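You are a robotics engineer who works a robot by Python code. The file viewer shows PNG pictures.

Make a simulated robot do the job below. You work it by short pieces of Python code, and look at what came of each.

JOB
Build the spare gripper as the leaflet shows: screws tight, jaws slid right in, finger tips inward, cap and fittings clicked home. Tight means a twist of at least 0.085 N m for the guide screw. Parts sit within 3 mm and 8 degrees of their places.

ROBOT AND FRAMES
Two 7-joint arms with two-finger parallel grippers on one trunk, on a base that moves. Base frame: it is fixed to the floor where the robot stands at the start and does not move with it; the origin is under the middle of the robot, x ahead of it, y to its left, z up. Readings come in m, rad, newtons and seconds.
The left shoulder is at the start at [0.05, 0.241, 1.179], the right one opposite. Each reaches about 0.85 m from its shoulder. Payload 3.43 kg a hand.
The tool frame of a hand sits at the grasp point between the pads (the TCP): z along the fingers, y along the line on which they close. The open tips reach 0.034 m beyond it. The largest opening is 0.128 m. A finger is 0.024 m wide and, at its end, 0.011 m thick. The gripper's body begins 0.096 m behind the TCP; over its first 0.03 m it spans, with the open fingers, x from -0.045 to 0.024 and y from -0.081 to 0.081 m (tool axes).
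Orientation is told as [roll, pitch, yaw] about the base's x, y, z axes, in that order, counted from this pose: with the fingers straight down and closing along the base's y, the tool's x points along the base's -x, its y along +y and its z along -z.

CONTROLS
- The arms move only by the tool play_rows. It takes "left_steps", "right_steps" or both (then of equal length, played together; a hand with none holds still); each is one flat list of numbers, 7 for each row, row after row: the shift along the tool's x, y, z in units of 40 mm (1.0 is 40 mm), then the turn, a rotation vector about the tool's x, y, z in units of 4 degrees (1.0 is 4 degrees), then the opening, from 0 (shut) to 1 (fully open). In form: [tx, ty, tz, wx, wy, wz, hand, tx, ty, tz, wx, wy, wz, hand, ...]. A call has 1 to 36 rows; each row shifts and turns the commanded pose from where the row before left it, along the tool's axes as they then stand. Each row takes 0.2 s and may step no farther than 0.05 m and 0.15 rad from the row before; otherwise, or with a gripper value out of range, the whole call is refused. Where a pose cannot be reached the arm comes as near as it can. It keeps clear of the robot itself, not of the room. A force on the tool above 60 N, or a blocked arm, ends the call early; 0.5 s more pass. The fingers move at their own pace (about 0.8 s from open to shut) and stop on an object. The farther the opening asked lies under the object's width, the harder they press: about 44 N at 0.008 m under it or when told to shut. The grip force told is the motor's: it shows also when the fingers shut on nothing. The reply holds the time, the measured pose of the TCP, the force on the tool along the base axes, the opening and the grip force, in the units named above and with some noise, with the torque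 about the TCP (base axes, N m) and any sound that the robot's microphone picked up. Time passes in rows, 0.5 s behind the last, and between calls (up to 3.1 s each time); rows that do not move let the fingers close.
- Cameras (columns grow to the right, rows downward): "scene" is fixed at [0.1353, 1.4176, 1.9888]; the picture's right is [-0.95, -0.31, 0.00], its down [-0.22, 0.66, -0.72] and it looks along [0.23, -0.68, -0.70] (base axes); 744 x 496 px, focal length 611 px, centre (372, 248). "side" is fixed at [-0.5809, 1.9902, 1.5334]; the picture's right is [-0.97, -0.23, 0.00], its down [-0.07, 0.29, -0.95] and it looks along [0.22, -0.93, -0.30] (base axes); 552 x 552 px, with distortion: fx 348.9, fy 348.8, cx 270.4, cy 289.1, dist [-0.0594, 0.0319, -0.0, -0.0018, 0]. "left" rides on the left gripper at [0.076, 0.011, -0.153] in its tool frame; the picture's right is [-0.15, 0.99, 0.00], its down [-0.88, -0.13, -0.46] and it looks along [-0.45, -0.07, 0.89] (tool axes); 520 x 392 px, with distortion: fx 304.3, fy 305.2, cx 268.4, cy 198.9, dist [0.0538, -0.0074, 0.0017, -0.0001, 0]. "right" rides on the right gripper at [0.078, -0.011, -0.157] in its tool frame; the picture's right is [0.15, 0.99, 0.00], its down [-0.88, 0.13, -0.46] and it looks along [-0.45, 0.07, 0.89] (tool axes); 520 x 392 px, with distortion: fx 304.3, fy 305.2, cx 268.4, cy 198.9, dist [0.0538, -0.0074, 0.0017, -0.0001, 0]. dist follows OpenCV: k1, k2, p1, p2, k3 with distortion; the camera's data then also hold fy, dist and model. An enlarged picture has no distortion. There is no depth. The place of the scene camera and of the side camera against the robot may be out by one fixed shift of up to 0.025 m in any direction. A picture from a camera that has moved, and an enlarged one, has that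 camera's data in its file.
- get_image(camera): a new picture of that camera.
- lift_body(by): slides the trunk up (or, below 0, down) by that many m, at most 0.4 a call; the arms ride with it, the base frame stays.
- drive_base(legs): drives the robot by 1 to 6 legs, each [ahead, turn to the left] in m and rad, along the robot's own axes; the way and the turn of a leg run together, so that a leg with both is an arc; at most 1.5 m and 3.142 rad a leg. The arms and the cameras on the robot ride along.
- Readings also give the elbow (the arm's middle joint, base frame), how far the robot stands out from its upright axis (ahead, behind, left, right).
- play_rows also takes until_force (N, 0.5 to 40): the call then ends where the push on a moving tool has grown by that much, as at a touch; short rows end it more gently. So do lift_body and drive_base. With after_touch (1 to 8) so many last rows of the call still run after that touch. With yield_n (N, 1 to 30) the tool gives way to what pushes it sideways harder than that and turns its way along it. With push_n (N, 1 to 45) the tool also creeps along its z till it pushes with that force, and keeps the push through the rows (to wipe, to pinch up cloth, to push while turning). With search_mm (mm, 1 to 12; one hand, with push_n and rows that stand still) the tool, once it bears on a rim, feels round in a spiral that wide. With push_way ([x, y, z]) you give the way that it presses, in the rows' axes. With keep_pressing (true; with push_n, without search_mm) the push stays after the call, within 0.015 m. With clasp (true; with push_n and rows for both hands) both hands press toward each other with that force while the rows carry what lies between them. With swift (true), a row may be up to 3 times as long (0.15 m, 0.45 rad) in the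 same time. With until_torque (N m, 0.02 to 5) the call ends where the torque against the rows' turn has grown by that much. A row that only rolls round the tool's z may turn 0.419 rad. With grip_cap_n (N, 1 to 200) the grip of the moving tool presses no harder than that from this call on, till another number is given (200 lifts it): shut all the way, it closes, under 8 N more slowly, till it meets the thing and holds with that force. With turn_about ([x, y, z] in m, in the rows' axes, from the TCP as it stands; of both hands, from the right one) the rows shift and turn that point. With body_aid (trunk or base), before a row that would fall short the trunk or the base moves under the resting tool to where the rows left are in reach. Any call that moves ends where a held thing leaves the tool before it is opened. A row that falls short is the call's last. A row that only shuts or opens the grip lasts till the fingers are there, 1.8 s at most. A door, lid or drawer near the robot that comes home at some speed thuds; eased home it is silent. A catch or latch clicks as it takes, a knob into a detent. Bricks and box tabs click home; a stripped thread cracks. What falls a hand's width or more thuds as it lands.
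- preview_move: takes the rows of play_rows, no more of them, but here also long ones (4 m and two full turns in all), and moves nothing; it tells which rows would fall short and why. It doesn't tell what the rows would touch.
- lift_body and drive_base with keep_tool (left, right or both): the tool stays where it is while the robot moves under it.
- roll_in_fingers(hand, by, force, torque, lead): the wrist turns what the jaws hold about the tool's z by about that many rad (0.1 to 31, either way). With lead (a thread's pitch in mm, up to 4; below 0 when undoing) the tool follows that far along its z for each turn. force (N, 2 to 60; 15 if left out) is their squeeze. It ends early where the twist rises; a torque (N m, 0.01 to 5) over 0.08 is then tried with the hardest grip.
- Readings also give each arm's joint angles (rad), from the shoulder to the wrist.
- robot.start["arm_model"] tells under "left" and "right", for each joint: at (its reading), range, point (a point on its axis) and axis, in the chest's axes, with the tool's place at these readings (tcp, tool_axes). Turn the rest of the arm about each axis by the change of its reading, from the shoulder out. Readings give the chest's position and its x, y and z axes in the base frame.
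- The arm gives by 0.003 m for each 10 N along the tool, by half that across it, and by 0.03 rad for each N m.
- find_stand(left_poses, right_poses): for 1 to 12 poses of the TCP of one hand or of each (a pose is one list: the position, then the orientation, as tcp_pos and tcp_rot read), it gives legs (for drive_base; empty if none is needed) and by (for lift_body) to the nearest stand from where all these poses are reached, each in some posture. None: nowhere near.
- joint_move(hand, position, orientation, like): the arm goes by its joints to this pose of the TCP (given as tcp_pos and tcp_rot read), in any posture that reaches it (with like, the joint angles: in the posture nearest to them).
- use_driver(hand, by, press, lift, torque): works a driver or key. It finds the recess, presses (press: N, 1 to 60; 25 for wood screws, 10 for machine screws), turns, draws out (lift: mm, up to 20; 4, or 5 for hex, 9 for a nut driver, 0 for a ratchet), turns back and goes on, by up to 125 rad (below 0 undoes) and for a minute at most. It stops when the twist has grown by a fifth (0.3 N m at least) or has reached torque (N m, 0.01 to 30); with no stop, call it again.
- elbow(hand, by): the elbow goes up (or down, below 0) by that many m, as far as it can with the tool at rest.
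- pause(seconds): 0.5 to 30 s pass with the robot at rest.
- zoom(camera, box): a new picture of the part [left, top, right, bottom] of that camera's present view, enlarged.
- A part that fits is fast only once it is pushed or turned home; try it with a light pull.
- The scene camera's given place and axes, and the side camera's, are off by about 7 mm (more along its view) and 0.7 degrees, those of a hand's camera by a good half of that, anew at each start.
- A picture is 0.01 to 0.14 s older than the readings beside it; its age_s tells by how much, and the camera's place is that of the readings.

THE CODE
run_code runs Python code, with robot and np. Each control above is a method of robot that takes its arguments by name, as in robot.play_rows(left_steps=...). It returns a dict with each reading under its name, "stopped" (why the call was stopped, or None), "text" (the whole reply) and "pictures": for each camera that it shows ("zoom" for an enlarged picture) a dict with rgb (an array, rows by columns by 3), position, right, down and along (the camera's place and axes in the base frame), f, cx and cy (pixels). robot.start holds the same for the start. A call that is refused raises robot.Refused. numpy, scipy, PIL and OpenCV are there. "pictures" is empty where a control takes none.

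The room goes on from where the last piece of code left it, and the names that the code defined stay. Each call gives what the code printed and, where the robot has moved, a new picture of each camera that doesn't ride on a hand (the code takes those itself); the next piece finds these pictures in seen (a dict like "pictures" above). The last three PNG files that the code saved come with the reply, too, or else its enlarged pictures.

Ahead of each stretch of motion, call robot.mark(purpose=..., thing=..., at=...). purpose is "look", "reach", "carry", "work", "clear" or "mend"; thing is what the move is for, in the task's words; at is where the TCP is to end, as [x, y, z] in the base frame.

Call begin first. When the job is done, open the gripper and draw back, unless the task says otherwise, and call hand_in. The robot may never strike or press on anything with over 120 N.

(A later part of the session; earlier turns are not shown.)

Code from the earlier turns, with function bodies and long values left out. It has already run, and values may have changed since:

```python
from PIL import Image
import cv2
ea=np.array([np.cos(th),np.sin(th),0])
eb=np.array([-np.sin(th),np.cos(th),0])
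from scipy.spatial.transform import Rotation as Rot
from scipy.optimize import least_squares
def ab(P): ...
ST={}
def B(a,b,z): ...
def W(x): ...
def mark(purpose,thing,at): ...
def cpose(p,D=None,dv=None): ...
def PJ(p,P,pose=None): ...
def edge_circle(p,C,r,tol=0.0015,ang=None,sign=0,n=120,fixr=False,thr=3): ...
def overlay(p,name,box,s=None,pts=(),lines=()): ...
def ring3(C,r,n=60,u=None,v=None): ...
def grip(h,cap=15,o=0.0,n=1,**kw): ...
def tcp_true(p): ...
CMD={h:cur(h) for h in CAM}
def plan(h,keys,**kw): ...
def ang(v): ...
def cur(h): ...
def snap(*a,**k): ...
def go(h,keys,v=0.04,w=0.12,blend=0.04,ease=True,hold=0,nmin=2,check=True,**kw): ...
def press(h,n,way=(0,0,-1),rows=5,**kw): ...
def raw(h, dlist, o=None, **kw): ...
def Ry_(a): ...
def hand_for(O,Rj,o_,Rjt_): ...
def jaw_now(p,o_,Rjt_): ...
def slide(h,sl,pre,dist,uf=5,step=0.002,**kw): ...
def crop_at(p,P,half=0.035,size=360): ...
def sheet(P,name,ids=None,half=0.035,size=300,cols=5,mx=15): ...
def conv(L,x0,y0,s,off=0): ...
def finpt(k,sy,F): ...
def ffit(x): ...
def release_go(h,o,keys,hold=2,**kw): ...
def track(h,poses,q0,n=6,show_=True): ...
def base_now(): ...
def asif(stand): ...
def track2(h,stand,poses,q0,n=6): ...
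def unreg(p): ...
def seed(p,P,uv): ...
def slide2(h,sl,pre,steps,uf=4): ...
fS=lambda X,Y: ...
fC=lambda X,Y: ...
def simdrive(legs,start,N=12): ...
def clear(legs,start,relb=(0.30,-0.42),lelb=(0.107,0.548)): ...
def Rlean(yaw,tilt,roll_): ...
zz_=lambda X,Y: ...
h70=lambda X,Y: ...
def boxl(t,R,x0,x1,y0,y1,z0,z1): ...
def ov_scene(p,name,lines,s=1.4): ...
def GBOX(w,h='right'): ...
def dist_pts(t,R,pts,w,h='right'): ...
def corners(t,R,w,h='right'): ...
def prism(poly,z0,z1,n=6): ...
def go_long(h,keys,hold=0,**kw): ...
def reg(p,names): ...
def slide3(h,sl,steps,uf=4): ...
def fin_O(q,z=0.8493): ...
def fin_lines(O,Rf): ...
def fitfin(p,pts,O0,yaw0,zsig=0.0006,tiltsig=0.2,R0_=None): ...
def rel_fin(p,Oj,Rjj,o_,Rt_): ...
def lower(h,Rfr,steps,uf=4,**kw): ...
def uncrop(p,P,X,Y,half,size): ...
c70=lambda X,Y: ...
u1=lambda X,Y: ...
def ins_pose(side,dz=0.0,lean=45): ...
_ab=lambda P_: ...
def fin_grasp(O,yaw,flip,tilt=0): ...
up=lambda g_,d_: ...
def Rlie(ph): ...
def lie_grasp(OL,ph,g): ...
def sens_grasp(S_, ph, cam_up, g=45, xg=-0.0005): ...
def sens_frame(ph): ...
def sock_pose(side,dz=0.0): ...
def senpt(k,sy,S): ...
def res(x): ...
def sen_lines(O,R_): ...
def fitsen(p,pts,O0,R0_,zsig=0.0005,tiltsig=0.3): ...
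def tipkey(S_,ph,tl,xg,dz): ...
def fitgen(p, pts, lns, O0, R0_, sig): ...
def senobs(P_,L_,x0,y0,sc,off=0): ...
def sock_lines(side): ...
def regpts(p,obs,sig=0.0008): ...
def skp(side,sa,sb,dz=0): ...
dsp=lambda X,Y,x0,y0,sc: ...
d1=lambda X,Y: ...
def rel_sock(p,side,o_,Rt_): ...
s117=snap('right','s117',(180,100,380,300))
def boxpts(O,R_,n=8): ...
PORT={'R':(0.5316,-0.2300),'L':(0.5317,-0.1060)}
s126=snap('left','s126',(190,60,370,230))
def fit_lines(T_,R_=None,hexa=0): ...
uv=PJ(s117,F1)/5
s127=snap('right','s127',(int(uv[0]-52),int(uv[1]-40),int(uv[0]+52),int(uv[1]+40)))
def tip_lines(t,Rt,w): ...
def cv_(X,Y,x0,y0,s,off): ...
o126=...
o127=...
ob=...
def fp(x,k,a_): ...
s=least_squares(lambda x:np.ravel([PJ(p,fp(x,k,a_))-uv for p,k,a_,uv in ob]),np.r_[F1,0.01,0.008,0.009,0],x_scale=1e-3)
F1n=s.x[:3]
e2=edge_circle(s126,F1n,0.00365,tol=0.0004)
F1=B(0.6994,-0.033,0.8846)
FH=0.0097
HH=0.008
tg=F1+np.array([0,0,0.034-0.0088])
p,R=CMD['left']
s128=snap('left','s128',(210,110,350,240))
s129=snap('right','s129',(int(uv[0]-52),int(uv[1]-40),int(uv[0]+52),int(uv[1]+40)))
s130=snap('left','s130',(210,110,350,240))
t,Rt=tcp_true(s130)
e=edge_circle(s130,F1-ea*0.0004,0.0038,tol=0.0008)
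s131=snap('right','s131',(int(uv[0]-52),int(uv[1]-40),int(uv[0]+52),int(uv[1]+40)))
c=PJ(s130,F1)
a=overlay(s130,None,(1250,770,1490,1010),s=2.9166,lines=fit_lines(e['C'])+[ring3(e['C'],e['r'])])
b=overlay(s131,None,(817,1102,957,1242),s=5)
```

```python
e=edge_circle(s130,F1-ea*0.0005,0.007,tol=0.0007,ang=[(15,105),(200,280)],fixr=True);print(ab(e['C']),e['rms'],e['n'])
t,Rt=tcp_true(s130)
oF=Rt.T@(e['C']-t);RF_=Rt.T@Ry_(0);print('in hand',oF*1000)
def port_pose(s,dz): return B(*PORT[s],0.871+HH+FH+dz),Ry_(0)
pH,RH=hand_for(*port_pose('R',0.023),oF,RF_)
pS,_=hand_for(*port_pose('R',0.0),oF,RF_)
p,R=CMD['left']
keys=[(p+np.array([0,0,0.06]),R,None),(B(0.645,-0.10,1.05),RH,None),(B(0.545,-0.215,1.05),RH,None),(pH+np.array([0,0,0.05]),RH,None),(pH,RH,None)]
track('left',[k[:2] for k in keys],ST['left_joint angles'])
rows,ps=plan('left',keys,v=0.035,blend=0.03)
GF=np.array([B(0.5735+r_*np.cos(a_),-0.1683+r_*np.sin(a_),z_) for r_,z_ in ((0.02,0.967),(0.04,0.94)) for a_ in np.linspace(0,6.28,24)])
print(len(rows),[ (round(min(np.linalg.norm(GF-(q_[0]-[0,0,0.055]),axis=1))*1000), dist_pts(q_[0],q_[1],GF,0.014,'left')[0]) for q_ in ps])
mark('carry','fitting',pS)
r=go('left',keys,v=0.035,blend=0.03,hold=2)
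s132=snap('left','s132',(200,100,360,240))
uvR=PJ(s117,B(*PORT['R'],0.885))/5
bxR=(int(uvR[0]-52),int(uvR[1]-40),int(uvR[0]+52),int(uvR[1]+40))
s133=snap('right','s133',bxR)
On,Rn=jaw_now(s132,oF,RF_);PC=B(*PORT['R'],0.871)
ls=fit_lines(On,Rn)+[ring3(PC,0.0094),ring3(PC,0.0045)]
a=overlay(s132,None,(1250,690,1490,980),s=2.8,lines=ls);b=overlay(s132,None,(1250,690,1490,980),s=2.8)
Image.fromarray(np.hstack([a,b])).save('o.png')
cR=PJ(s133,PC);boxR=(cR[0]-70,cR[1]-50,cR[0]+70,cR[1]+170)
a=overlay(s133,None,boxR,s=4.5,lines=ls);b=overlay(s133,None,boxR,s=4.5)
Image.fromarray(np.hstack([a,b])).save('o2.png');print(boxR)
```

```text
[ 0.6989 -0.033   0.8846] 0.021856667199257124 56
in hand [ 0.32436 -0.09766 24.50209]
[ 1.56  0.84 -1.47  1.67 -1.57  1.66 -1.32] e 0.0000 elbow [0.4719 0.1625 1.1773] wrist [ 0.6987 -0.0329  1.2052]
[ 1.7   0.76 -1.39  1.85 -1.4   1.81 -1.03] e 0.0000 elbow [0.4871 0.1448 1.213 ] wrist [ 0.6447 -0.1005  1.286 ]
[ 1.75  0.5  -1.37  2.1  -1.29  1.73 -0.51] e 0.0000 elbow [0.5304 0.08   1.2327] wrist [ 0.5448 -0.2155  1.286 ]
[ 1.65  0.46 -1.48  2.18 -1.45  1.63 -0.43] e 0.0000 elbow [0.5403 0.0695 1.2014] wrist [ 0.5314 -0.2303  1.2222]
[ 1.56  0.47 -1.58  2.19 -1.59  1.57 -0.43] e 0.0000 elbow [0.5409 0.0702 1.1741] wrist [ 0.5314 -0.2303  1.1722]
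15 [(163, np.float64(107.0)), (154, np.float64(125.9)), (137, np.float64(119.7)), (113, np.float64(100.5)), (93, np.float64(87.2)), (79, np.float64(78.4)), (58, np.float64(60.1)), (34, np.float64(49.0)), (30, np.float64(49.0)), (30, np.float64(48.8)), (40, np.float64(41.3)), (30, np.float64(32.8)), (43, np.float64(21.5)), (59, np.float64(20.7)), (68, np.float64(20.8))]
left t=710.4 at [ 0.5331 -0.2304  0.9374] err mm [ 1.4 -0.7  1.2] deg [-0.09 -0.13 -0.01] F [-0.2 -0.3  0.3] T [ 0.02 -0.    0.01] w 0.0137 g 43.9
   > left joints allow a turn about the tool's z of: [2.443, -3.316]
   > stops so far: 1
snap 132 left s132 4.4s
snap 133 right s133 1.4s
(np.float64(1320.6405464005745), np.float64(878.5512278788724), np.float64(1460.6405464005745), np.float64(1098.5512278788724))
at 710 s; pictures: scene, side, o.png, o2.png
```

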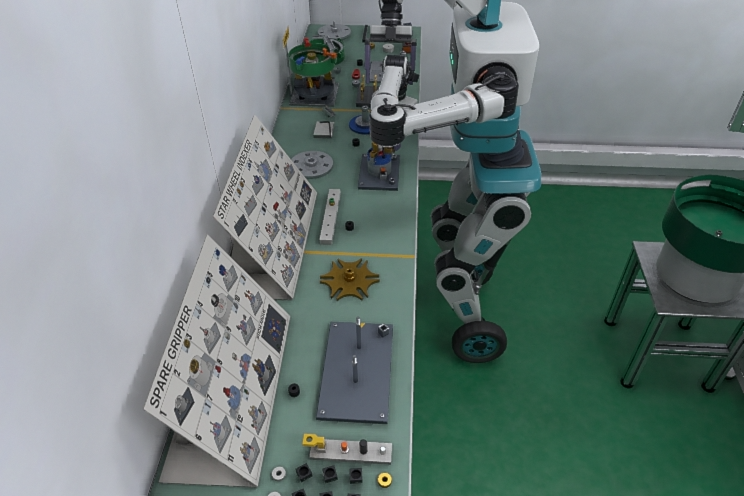

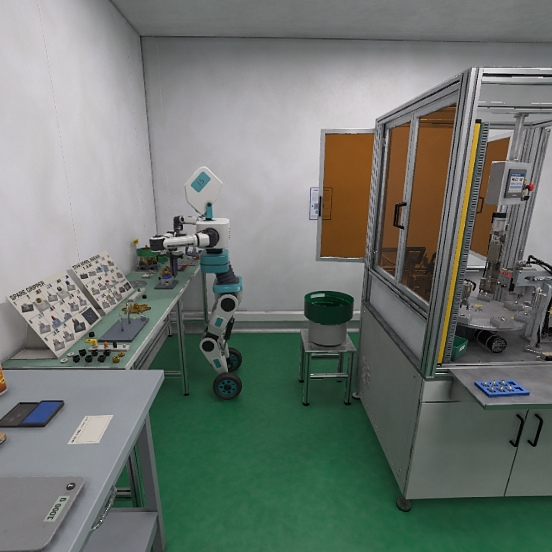

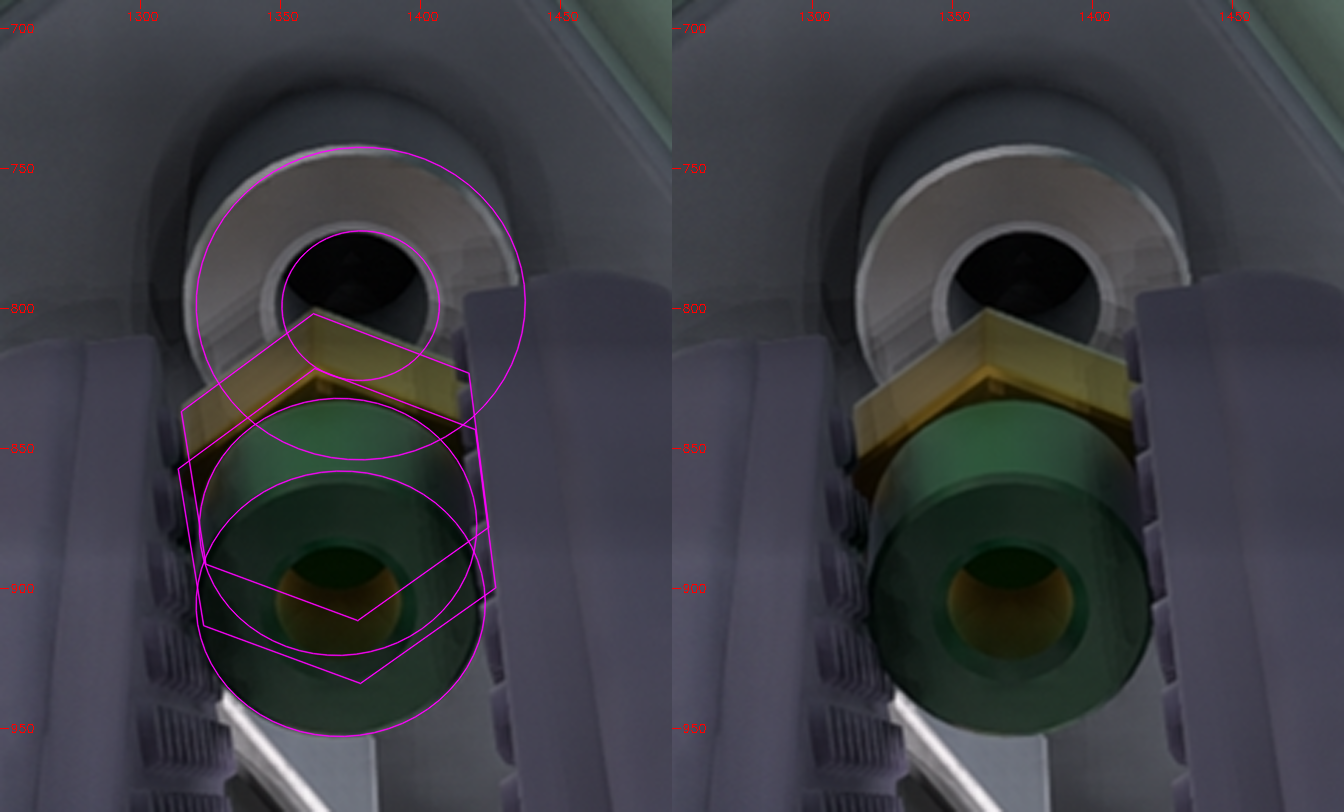

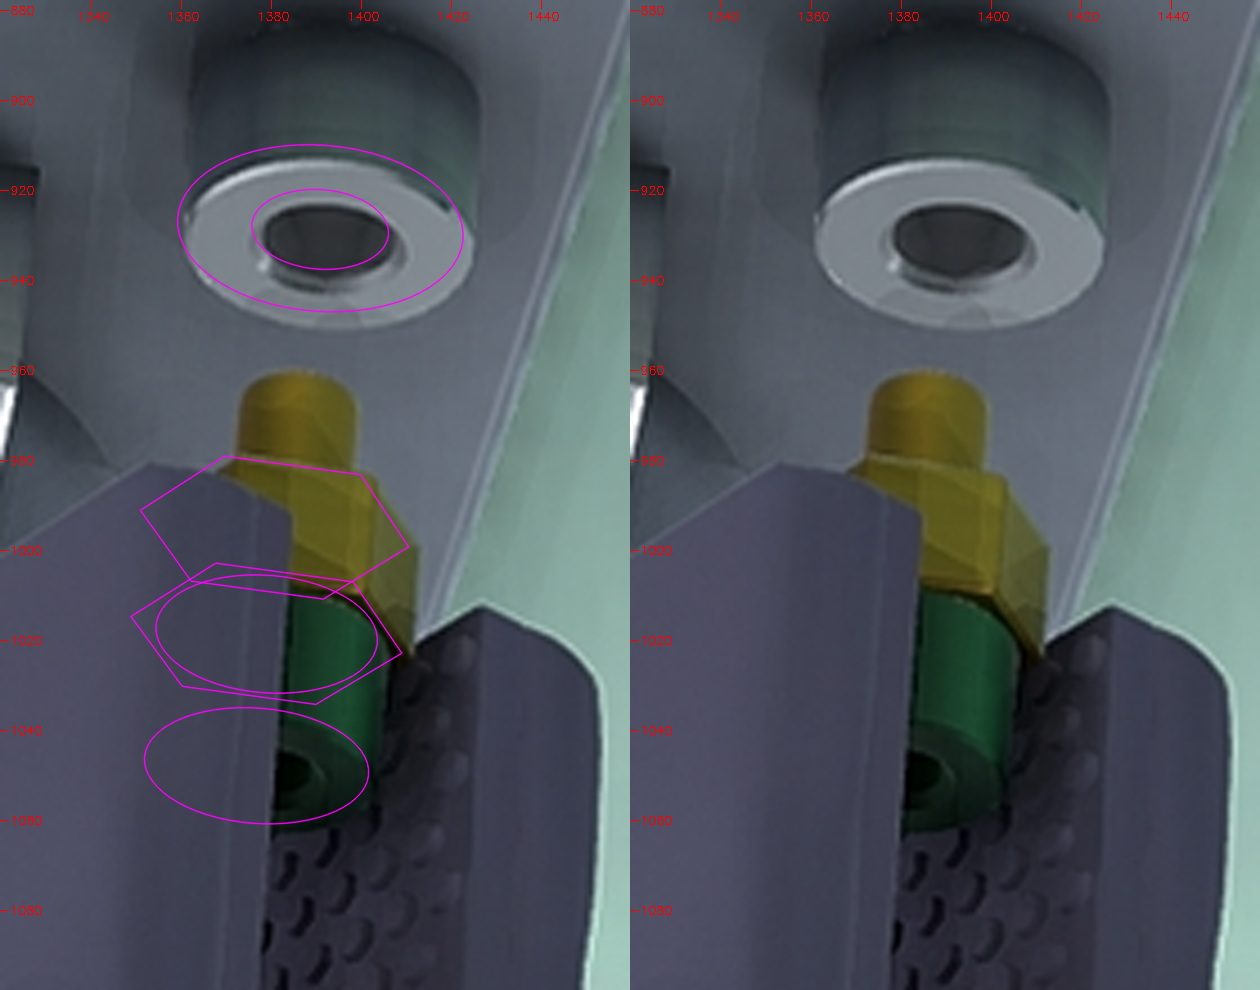

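```python
PZ=0.8715
C0=B(*PORT['R'],PZ)+ea*0.0005-eb*0.0003
e1=edge_circle(s132,C0,0.0096,tol=0.0006,ang=[(165,345)],sign=-1);print('outer',ab(e1['C']),e1['r'],e1['rms'],e1['n'])
e2=edge_circle(s132,C0,0.0045,tol=0.0006,ang=[(155,325)],sign=1);print('inner',ab(e2['C']),e2['r'],e2['rms'],e2['n'])
e3=edge_circle(s133,B(*PORT['R'],PZ),0.0096,tol=0.001,sign=-1);print('right cam',ab(e3['C']),e3['r'],e3['rms'],e3['n'])
On,Rn=jaw_now(s132,oF,RF_);print('fitting top',ab(On),np.degrees(ab(Rot.from_matrix(Rn@Ry_(0).T).as_rotvec())))
ls=fit_lines(On,Rn)+[ring3(e1['C'],e1['r']),ring3(e2['C'],e2['r'])]+[ring3(On-Rn[:,2]*(FH+HH+L_),0.0039) for L_ in (0.009,)]
a=overlay(s132,None,(1290,710,1460,880),s=4.2,lines=ls)
b=overlay(s133,None,(1330,890,1450,1010),s=5.95,lines=ls)
Image.fromarray(np.hstack([cv2.resize(a,(714,714)),cv2.resize(b,(714,714))])).save('o.png')
```

```text
outer [ 0.5319 -0.2304  0.8715] 0.00959781606375526 0.023597081645902455 53
inner [ 0.5319 -0.2305  0.8715] 0.0043813424206029 0.014995623496858861 57
right cam [ 0.5309 -0.229   0.8715] 0.00953577305016577 0.055709011005657665 95
fitting top [ 0.5331 -0.2307  0.9129] [-0.09167 -0.12605 -0.00573]
at 710 s; pictures: o.png
```

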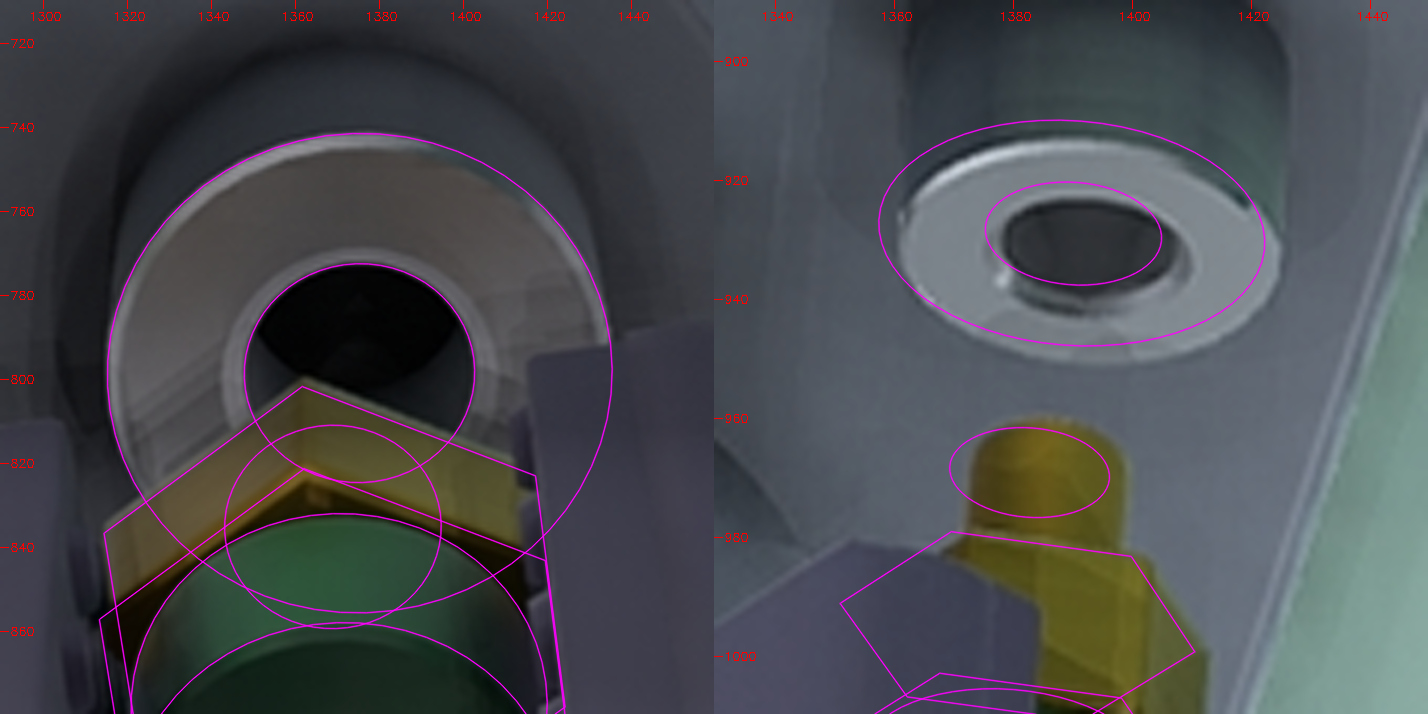

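```python
PORT['R']=(0.5319,-0.2304)
p,R=CMD['left']
r=go('left',[(p+Ry_(0)@np.array([-0.0006,0.0001,-0.0108]),R,None)],hold=1)
def port_check(s,tag,rc=True):
    p_=snap('left',tag,(210,110,350,230))
    C0=B(*PORT[s],PZ);cam=cpose(p_)[0];y=ang(cam-C0)
    e1=edge_circle(p_,C0,0.0096,tol=0.0012,ang=[(y-50,y+50)],sign=-1,fixr=True)
    On,Rn=jaw_now(p_,oF,RF_);foot=On-Rn[:,2]*(FH+HH+0.010)
    q=ab((foot-e1['C'])*1000);print('port',ab(e1['C']),e1['rms'],e1['n'],'foot rel port mm',q.round(2))
    ls=fit_lines(On,Rn)+[ring3(e1['C'],0.0096),ring3(e1['C'],0.0044),ring3(foot,0.0039)]
    a=overlay(p_,None,(1280,720,1470,910),s=3.7,lines=ls);b=overlay(p_,None,(1280,720,1470,910),s=3.7)
    ims=[a,b]
    Image.fromarray(np.hstack(ims)).save('o.png')
    if rc:
        p2=snap('right',tag+'r',bxR);overlay(p2,'o2.png',(1330,880,1450,1030),s=5)
    return q,p_
q,s134=port_check('R','s134')
```

```text
left t=711.1 at [ 0.5321 -0.2292  0.9264] err mm [0.8 0.6 0.7] deg [0.04 0.02 0.02] F [0.2 0.8 0.4] T [0.01 0.01 0.01] w 0.0137 g 43.8
   > left joints allow a turn about the tool's z of: [2.443, -3.491]
   > stops so far: 1
snap 134 left s134 4.4s
port [ 0.532  -0.2291  0.8715] 0.019078413888842162 27 foot rel port mm [-0.   -0.31  2.67]
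snap 135 right s134r 4.0s
at 711 s; pictures: scene, side, o.png, o2.png
```

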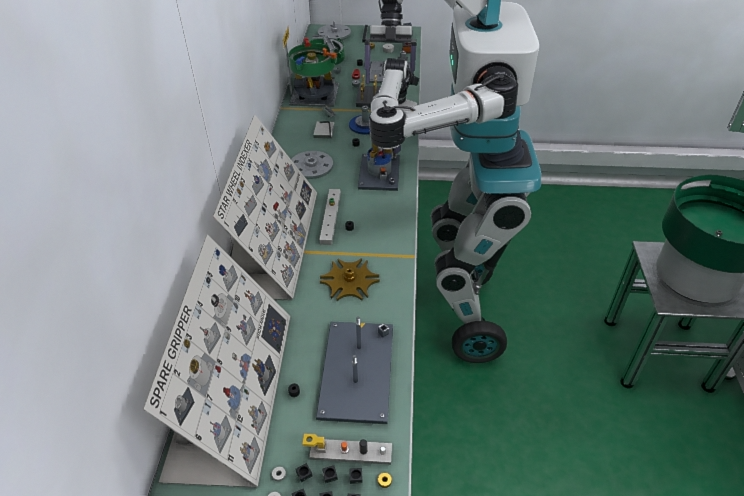

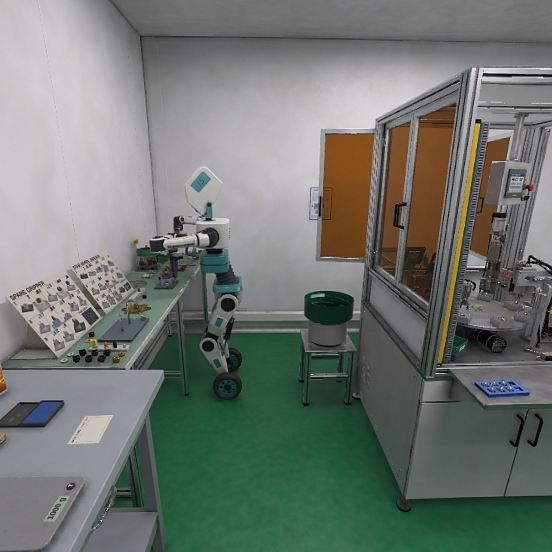

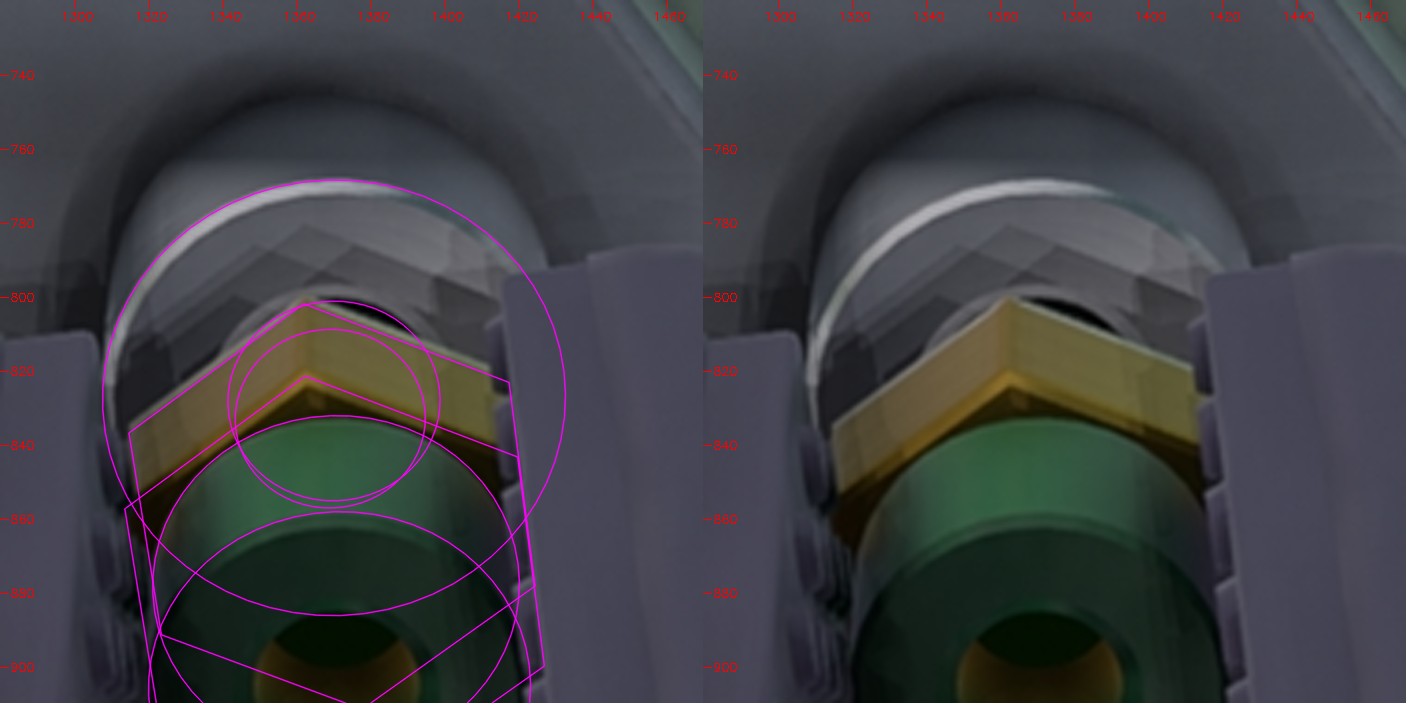

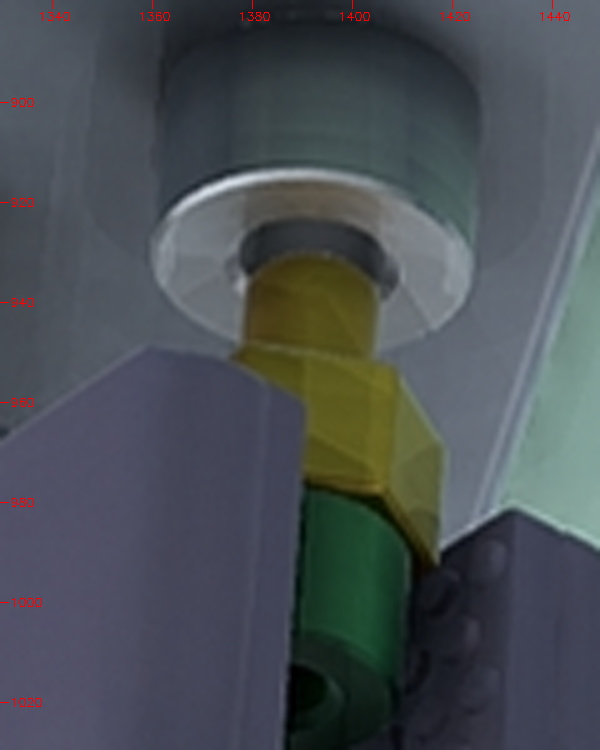

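```python
mark('work','fitting',pS)
z0=cur('left')[0][2]
r=press('left',6,rows=8,yield_n=1.5)
print(ab(r['left_wrist_force']),ab(r['left_ft_torque']))
p2=snap('right','s136',bxR);overlay(p2,'o2.png',(1330,880,1450,1030),s=5)
print('sunk',(z0-cur('left')[0][2])*1000)
```

```text
left t=712.9 at [ 0.5312 -0.229   0.9155] F [-0.3  1.4  4.7] T [0.   0.04 0.02] w 0.0137 g 43.6
   > left joints allow a turn about the tool's z of: [2.443, -3.491]
   > heard: snap
   > stops so far: 1
moved mm [ -0.9   0.2 -10.9] mean force [-0.122  -0.1132  1.03  ]
[-0.2579  1.4084  4.7   ] [0.0003 0.0412 0.02  ]
snap 136 right s136 2.7s
sunk 10.919112534789942
at 713 s; pictures: scene, side, o2.png
```

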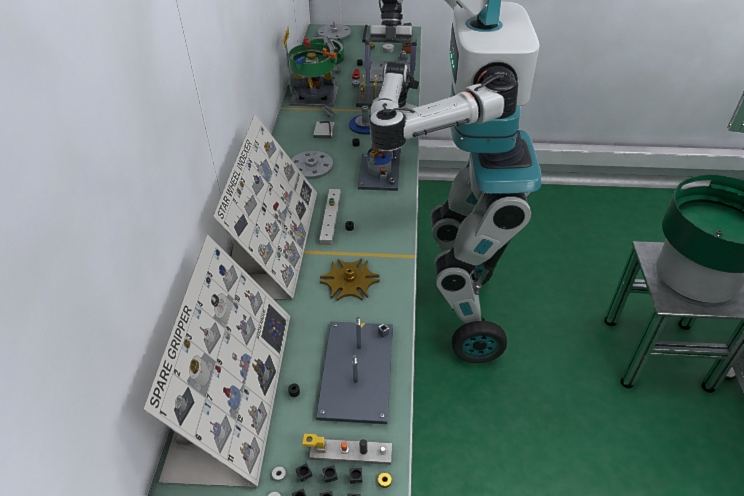

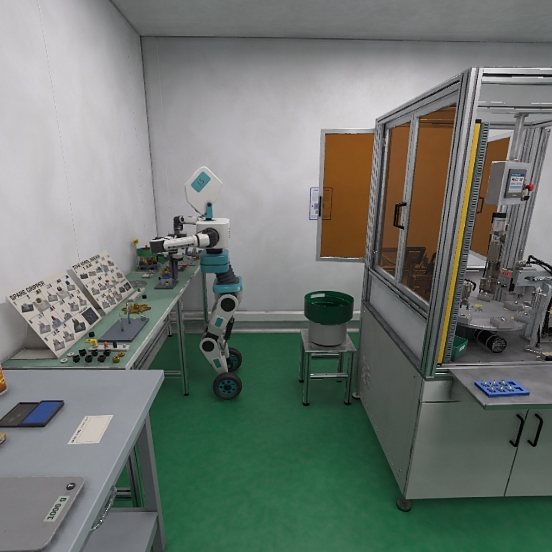

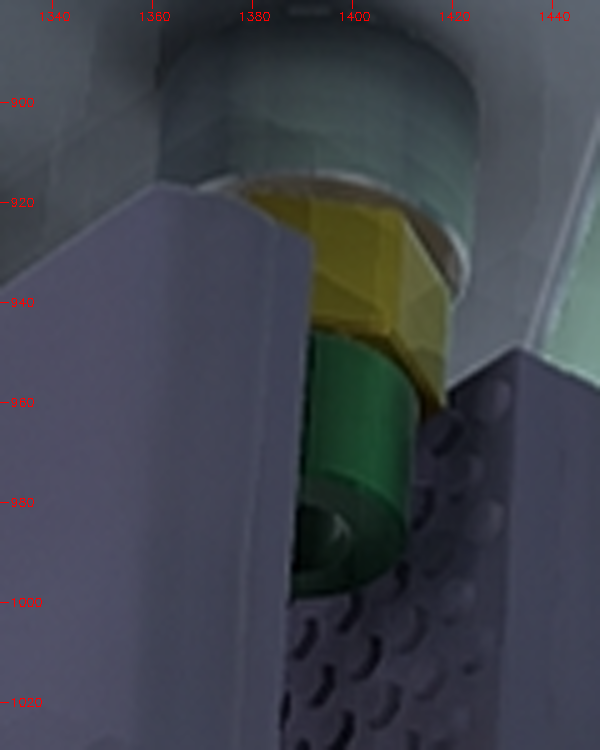

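```python
r=press('left',16,rows=4)
print(ab(r['left_wrist_force']),ab(r['left_ft_torque']))
p3=snap('right','s137',bxR)
a=overlay(p2,None,(1345,890,1440,1010),s=6);b=overlay(p3,None,(1345,890,1440,1010),s=6)
Image.fromarray(np.hstack([a,b])).save('o2.png')
print('sunk',(z0-cur('left')[0][2])*1000)
```

```text
left t=713.9 at [ 0.5311 -0.229   0.9151] F [-0.9  2.2 15.4] T [0.08 0.06 0.01] w 0.0137 g 43.9
   > left joints allow a turn about the tool's z of: [2.443, -3.491]
   > stops so far: 1
moved mm [-0.1 -0.  -0.4] mean force [-1.0842  1.5276 13.08  ]
[-0.8835  2.1885 15.4   ] [0.078  0.0626 0.01  ]
snap 137 right s137 3.1s
sunk 11.314545266207897
at 714 s; pictures: scene, side, o2.png
```

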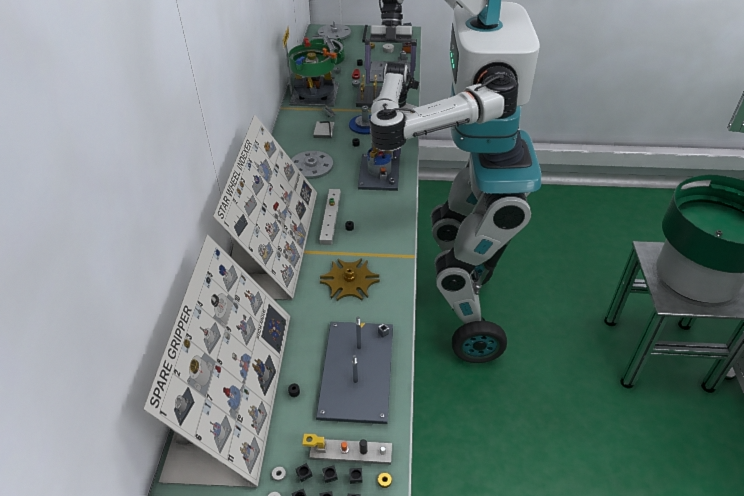

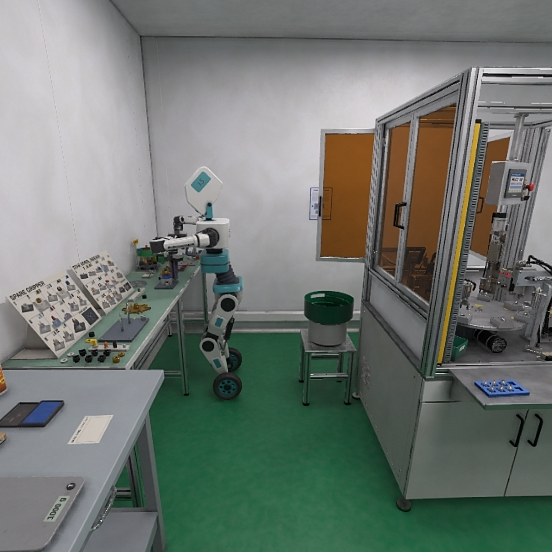

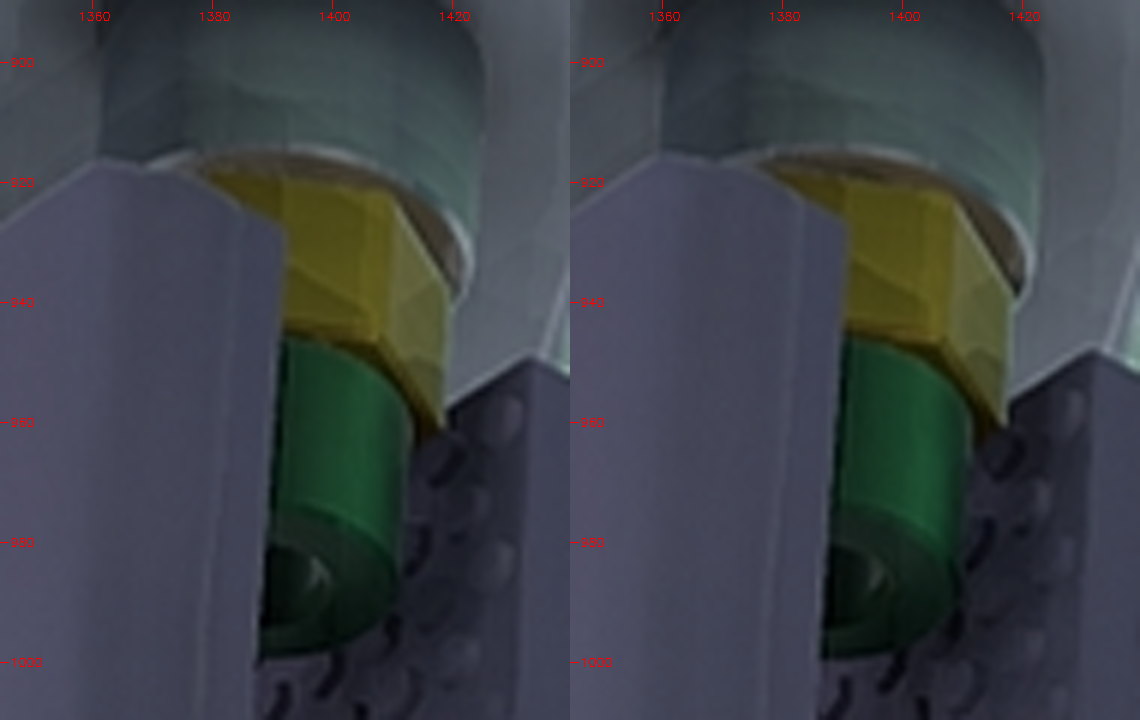

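```python
r=press('left',3,way=(0,0,1),rows=6)
print(ab(r['left_wrist_force']),ab(r['left_ft_torque']))
p4=snap('right','s138',bxR)
a=overlay(p3,None,(1345,890,1440,1010),s=6);b=overlay(p4,None,(1345,890,1440,1010),s=6)
Image.fromarray(np.hstack([a,b])).save('o2.png')
print('sunk',(z0-cur('left')[0][2])*1000)
```

```text
left t=715.5 at [ 0.5317 -0.2296  0.9214] F [-0.3 -0.3  0. ] T [-0.   -0.01  0.04] w 0.0137 g 44.3
   > left joints allow a turn about the tool's z of: [2.443, -3.491]
   > heard: pop
   > stops so far: 1
moved mm [ 0.6 -0.5  6.3] mean force [-0.0856  0.2698  0.8   ]
[-0.2932 -0.3377  0.    ] [-0.0025 -0.0097  0.04  ]
snap 138 right s138 2.4s
sunk 5.01326910224742
at 716 s; pictures: scene, side, o2.png
```

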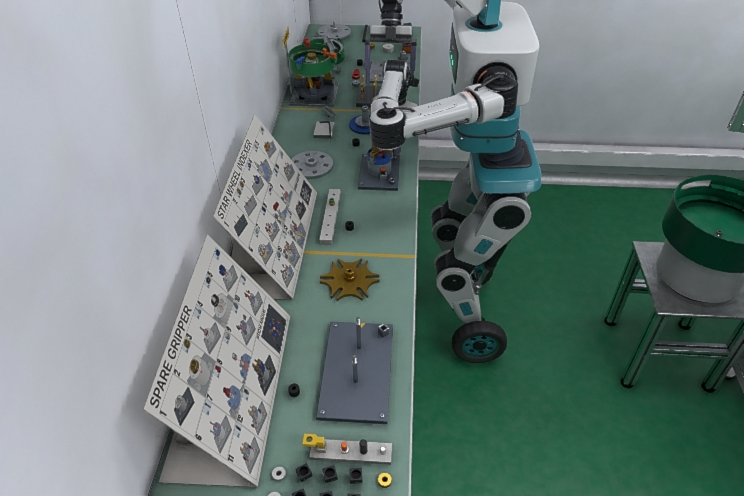

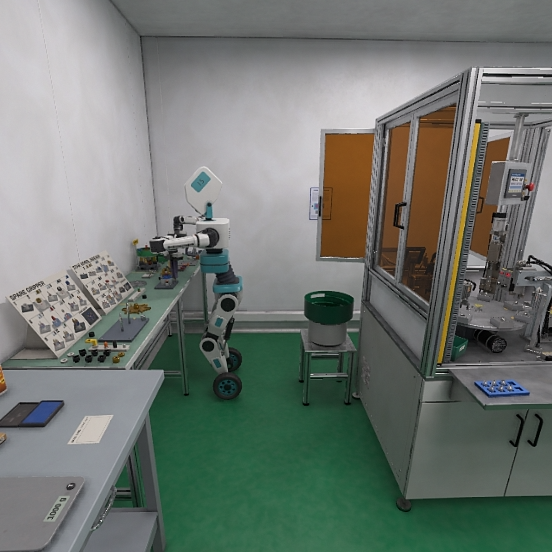

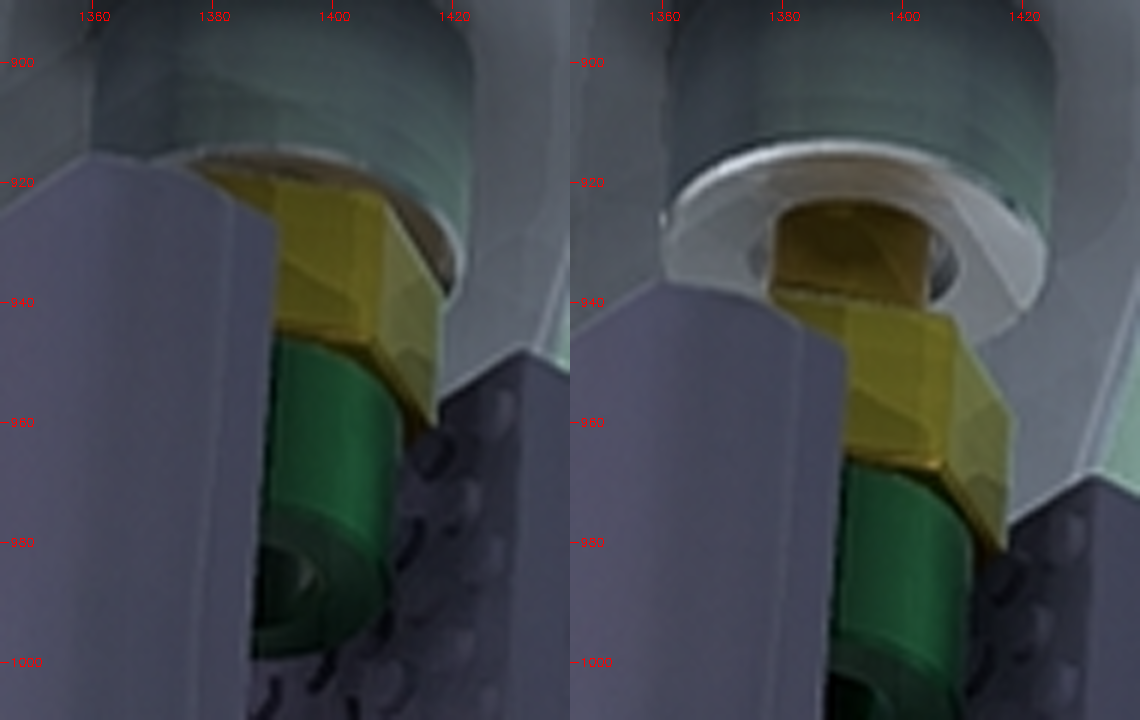

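```python
mark('mend','fitting',pS+np.array([0,0,0.014]))
r=raw('left',[np.array([0,0,z_])/1000 for z_ in (2,3,2,0)])
q,s139=port_check('R','s139')
```

```text
left t=716.4 at [ 0.5318 -0.2294  0.9292] F [0.6 0.  0. ] T [-0.   -0.01  0.  ] w 0.0137 g 43.9
   > left joints allow a turn about the tool's z of: [2.443, -3.491]
   > stops so far: 1
moved mm [0.2 0.1 7.8] mean force None
snap 139 left s139 4.0s
port [ 0.5316 -0.2296  0.8715] 0.014788735116384703 27 foot rel port mm [ 0.29 -0.11  5.5 ]
snap 140 right s139r 2.0s
at 716 s; pictures: scene, side, o.png, o2.png
```

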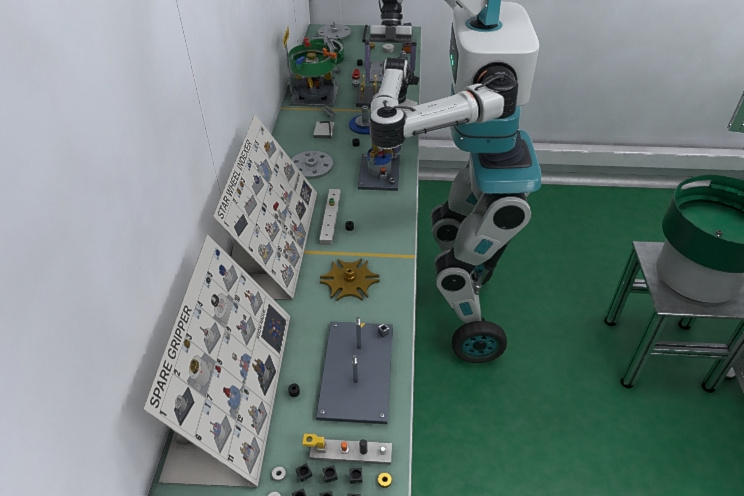

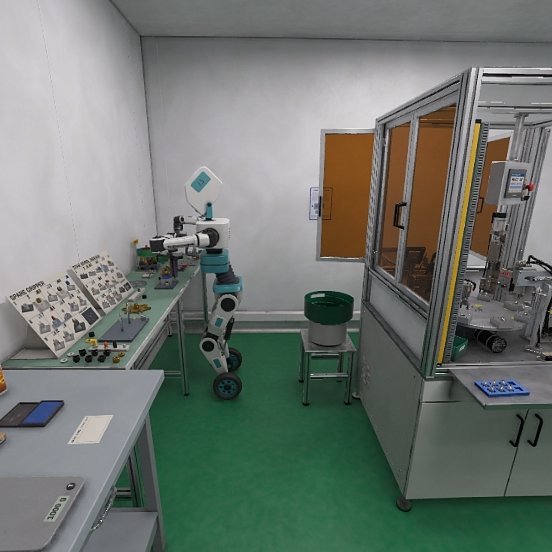

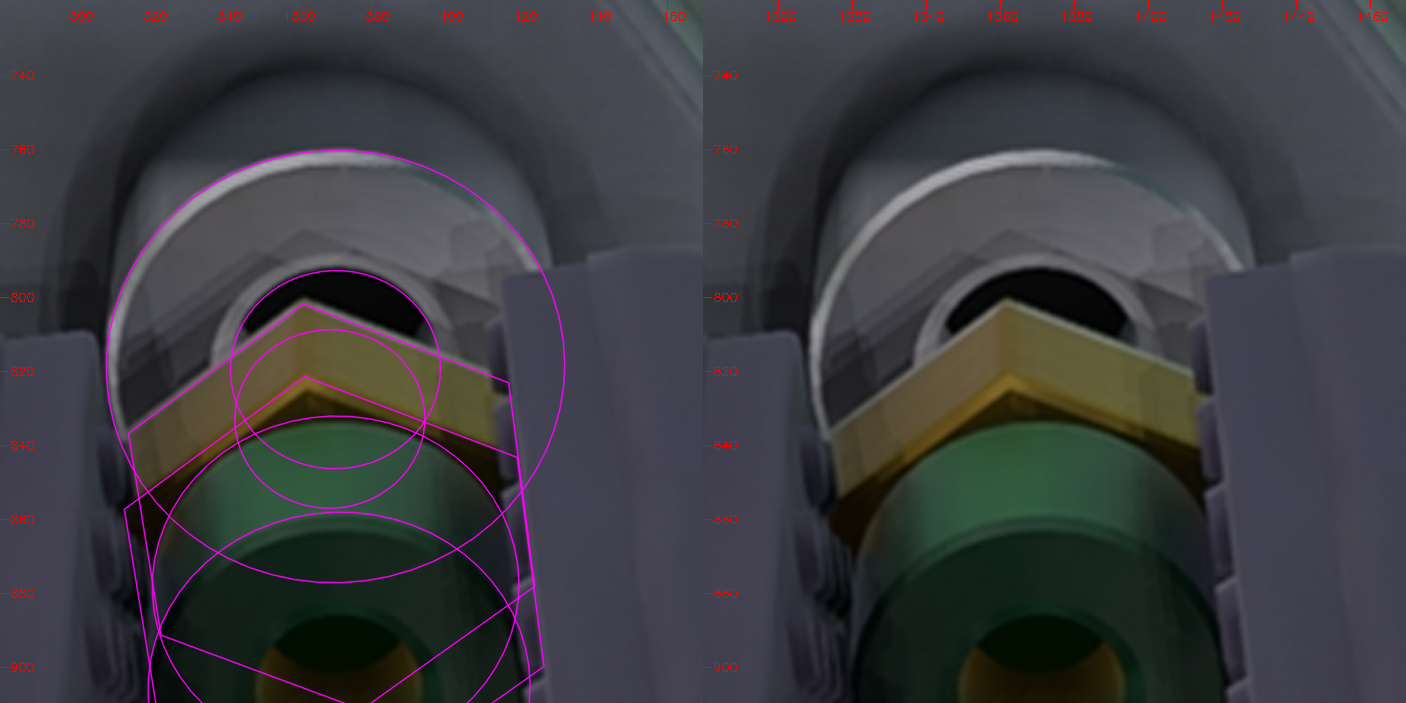

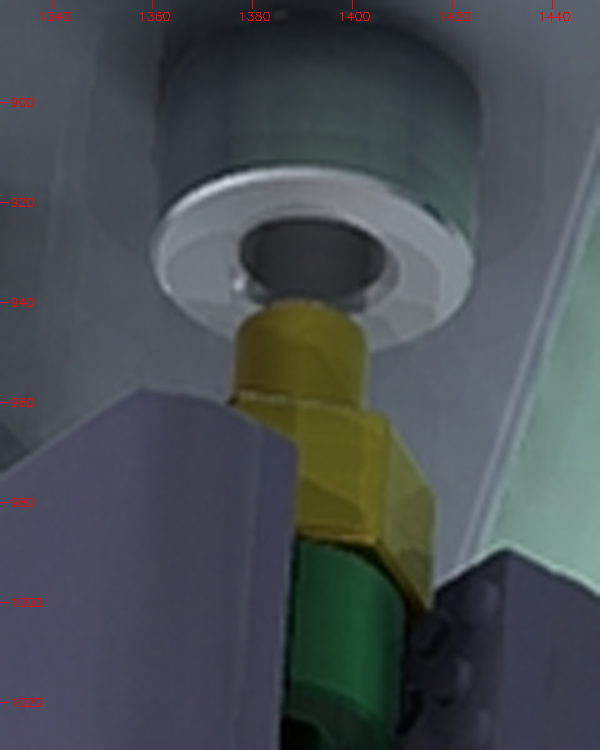

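```python
mark('work','fitting',pS)
r=lower('left',Ry_(0),[(-0.2,0,-1.5),2,2,2.5,2],uf=4)
r=press('left',18,rows=6,yield_n=3)
print(ab(r['left_wrist_force']),ab(r['left_ft_torque']))
p5=snap('right','s141',bxR)
a=overlay(p3,None,(1345,890,1440,1010),s=6);b=overlay(p5,None,(1345,890,1440,1010),s=6)
Image.fromarray(np.hstack([a,b])).save('o2.png')
print('sunk',(z0-cur('left')[0][2])*1000)
```

```text
left t=717.7 at [ 0.5317 -0.2289  0.9181] F [ 0.5 -0.5 -0.2] T [-0.02  0.01 -0.01] w 0.0137 g 44.4
   > left joints allow a turn about the tool's z of: [2.443, -3.491]
   > stops so far: 1
moved mm [ -0.1   0.6 -11.1] mean force None
frame: moved [ -0.1   0.6 -11.1] F [ 0.5 -0.5 -0.2] T [-0.02  0.01 -0.01]
left t=719.1 at [ 0.5313 -0.2289  0.9142] F [-1.   2.5 14.6] T [ 0.08  0.06 -0.01] w 0.0137 g 43.6
   > left joints allow a turn about the tool's z of: [2.443, -3.491]
   > heard: snap
   > stops so far: 1
moved mm [-0.5 -0.1 -3.9] mean force [-1.2658  1.9459 14.77  ]
[-1.0026  2.5288 14.6   ] [ 0.078   0.0626 -0.01  ]
snap 141 right s141 3.0s
sunk 12.15418111140687
at 719 s; pictures: scene, side, o2.png
```

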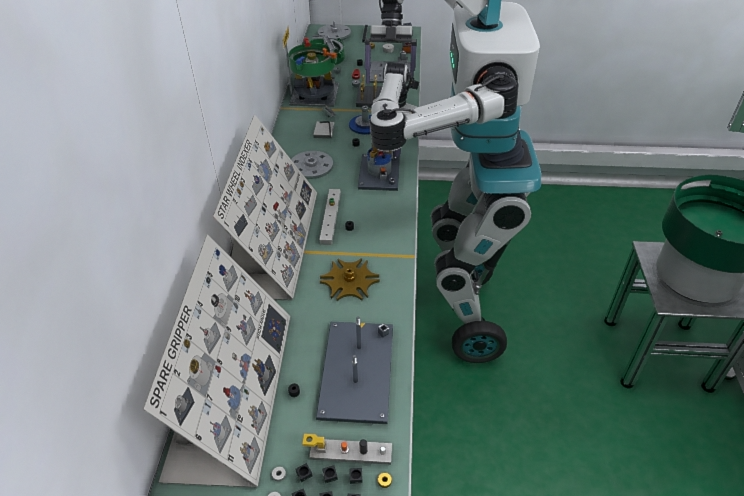

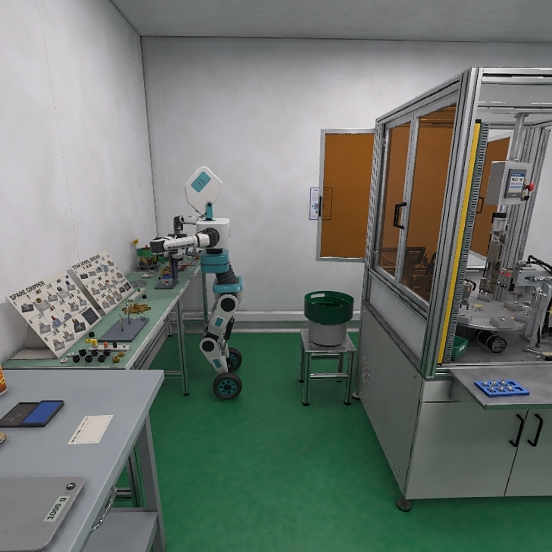

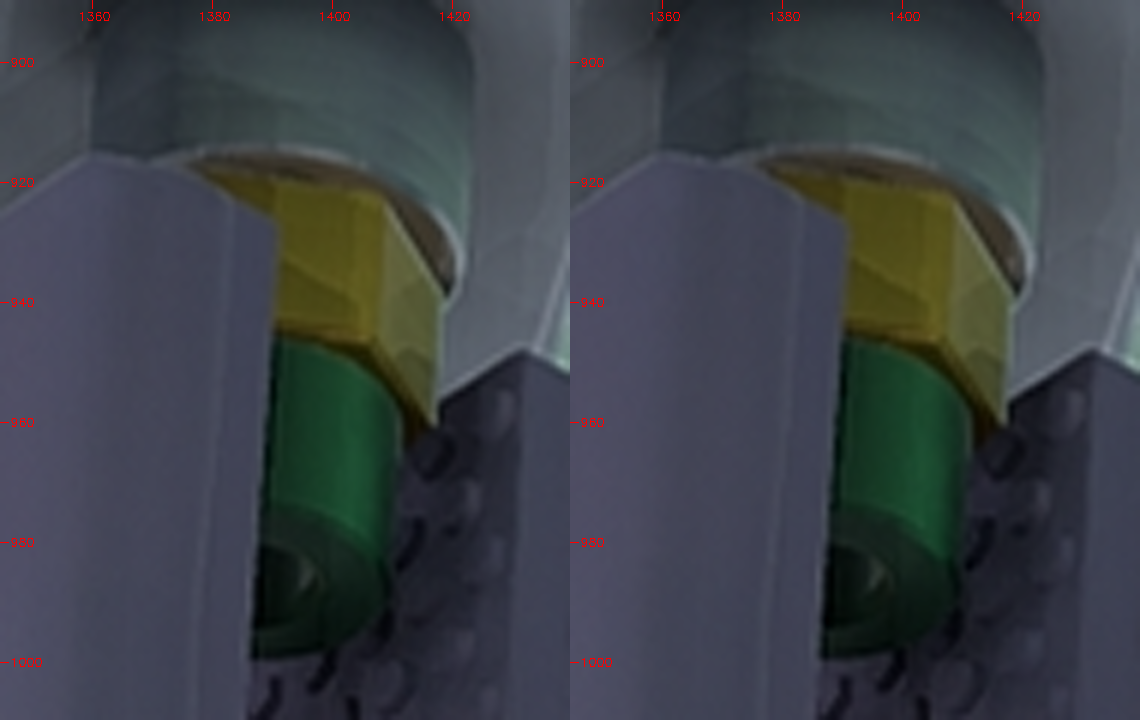

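```python
def ease(h,mm):
    r=raw(h,[np.array([0,0,z_])/1000 for z_ in list(mm)+[0,0,0]])
    return ab(r[h+'_mean force'])[2],r
def pull_test(h,f0,target=-3.0):
    k=0.30;f=f0;zA=cur(h)[0][2];tot=0
    for it in range(4):
        d=min((f-target)*k,4.5) if it==0 else float(np.clip((f-target)*k,0.4,1.5))
        f1,r=ease(h,[d/2,d/2] if d>2 else [d]);tot+=d
        print('   eased',round(tot,2),'F',f1,'rose',round((cur(h)[0][2]-zA)*1000,2))
        if 'pop' in r['text'] or f1<target+0.8 or (cur(h)[0][2]-zA)>0.0025: break
        if f-f1>1.5: k=d/(f-f1)
        f=f1
    return f1
f1=pull_test('left',14.6)
p6=snap('right','s142',bxR)
a=overlay(p5,None,(1345,890,1440,1010),s=6);b=overlay(p6,None,(1345,890,1440,1010),s=6)
Image.fromarray(np.hstack([a,b])).save('o2.png')
```

```text
left t=720.2 at [ 0.5313 -0.2289  0.9142] F [-0.6  0.4  5. ] T [0.03 0.01 0.01] w 0.0137 g 43.9
   > left joints allow a turn about the tool's z of: [2.443, -3.491]
   > stops so far: 1
moved mm [0. 0. 0.] mean force [-0.3681  0.8585  4.89  ]
   eased 4.5 F 4.89 rose 0.01
left t=721.1 at [ 0.5312 -0.2289  0.9142] F [ 2.7  1.1 -0.4] T [ 0.02 -0.09 -0.05] w 0.0137 g 43.6
   > left joints allow a turn about the tool's z of: [2.443, -3.491]
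   > stops so far: 1
moved mm [-0.1 -0.  -0. ] mean force [ 2.3787 -0.1048 -0.26  ]
   eased 6.0 F -0.26 rose -0.01
left t=722.0 at [ 0.5312 -0.2289  0.9142] F [ 2.6 -0.2  0.3] T [-0.   -0.08 -0.02] w 0.0137 g 44.4
   > left joints allow a turn about the tool's z of: [2.443, -3.491]
   > stops so far: 1
moved mm [ 0.  0. -0.] mean force [2.477  0.4791 0.06  ]
   eased 6.8 F 0.06 rose -0.01
left t=722.9 at [ 0.5312 -0.2289  0.9142] F [ 2.5  0.3 -2.7] T [-0.01 -0.06 -0.04] w 0.0137 g 44.1
   > left joints allow a turn about the tool's z of: [2.443, -3.491]
   > stops so far: 1
moved mm [-0. -0. -0.] mean force [ 2.8721 -0.3141 -2.46  ]
   eased 7.69 F -2.46 rose -0.02
snap 142 right s142 2.4s
at 723 s; pictures: scene, side, o2.png
```

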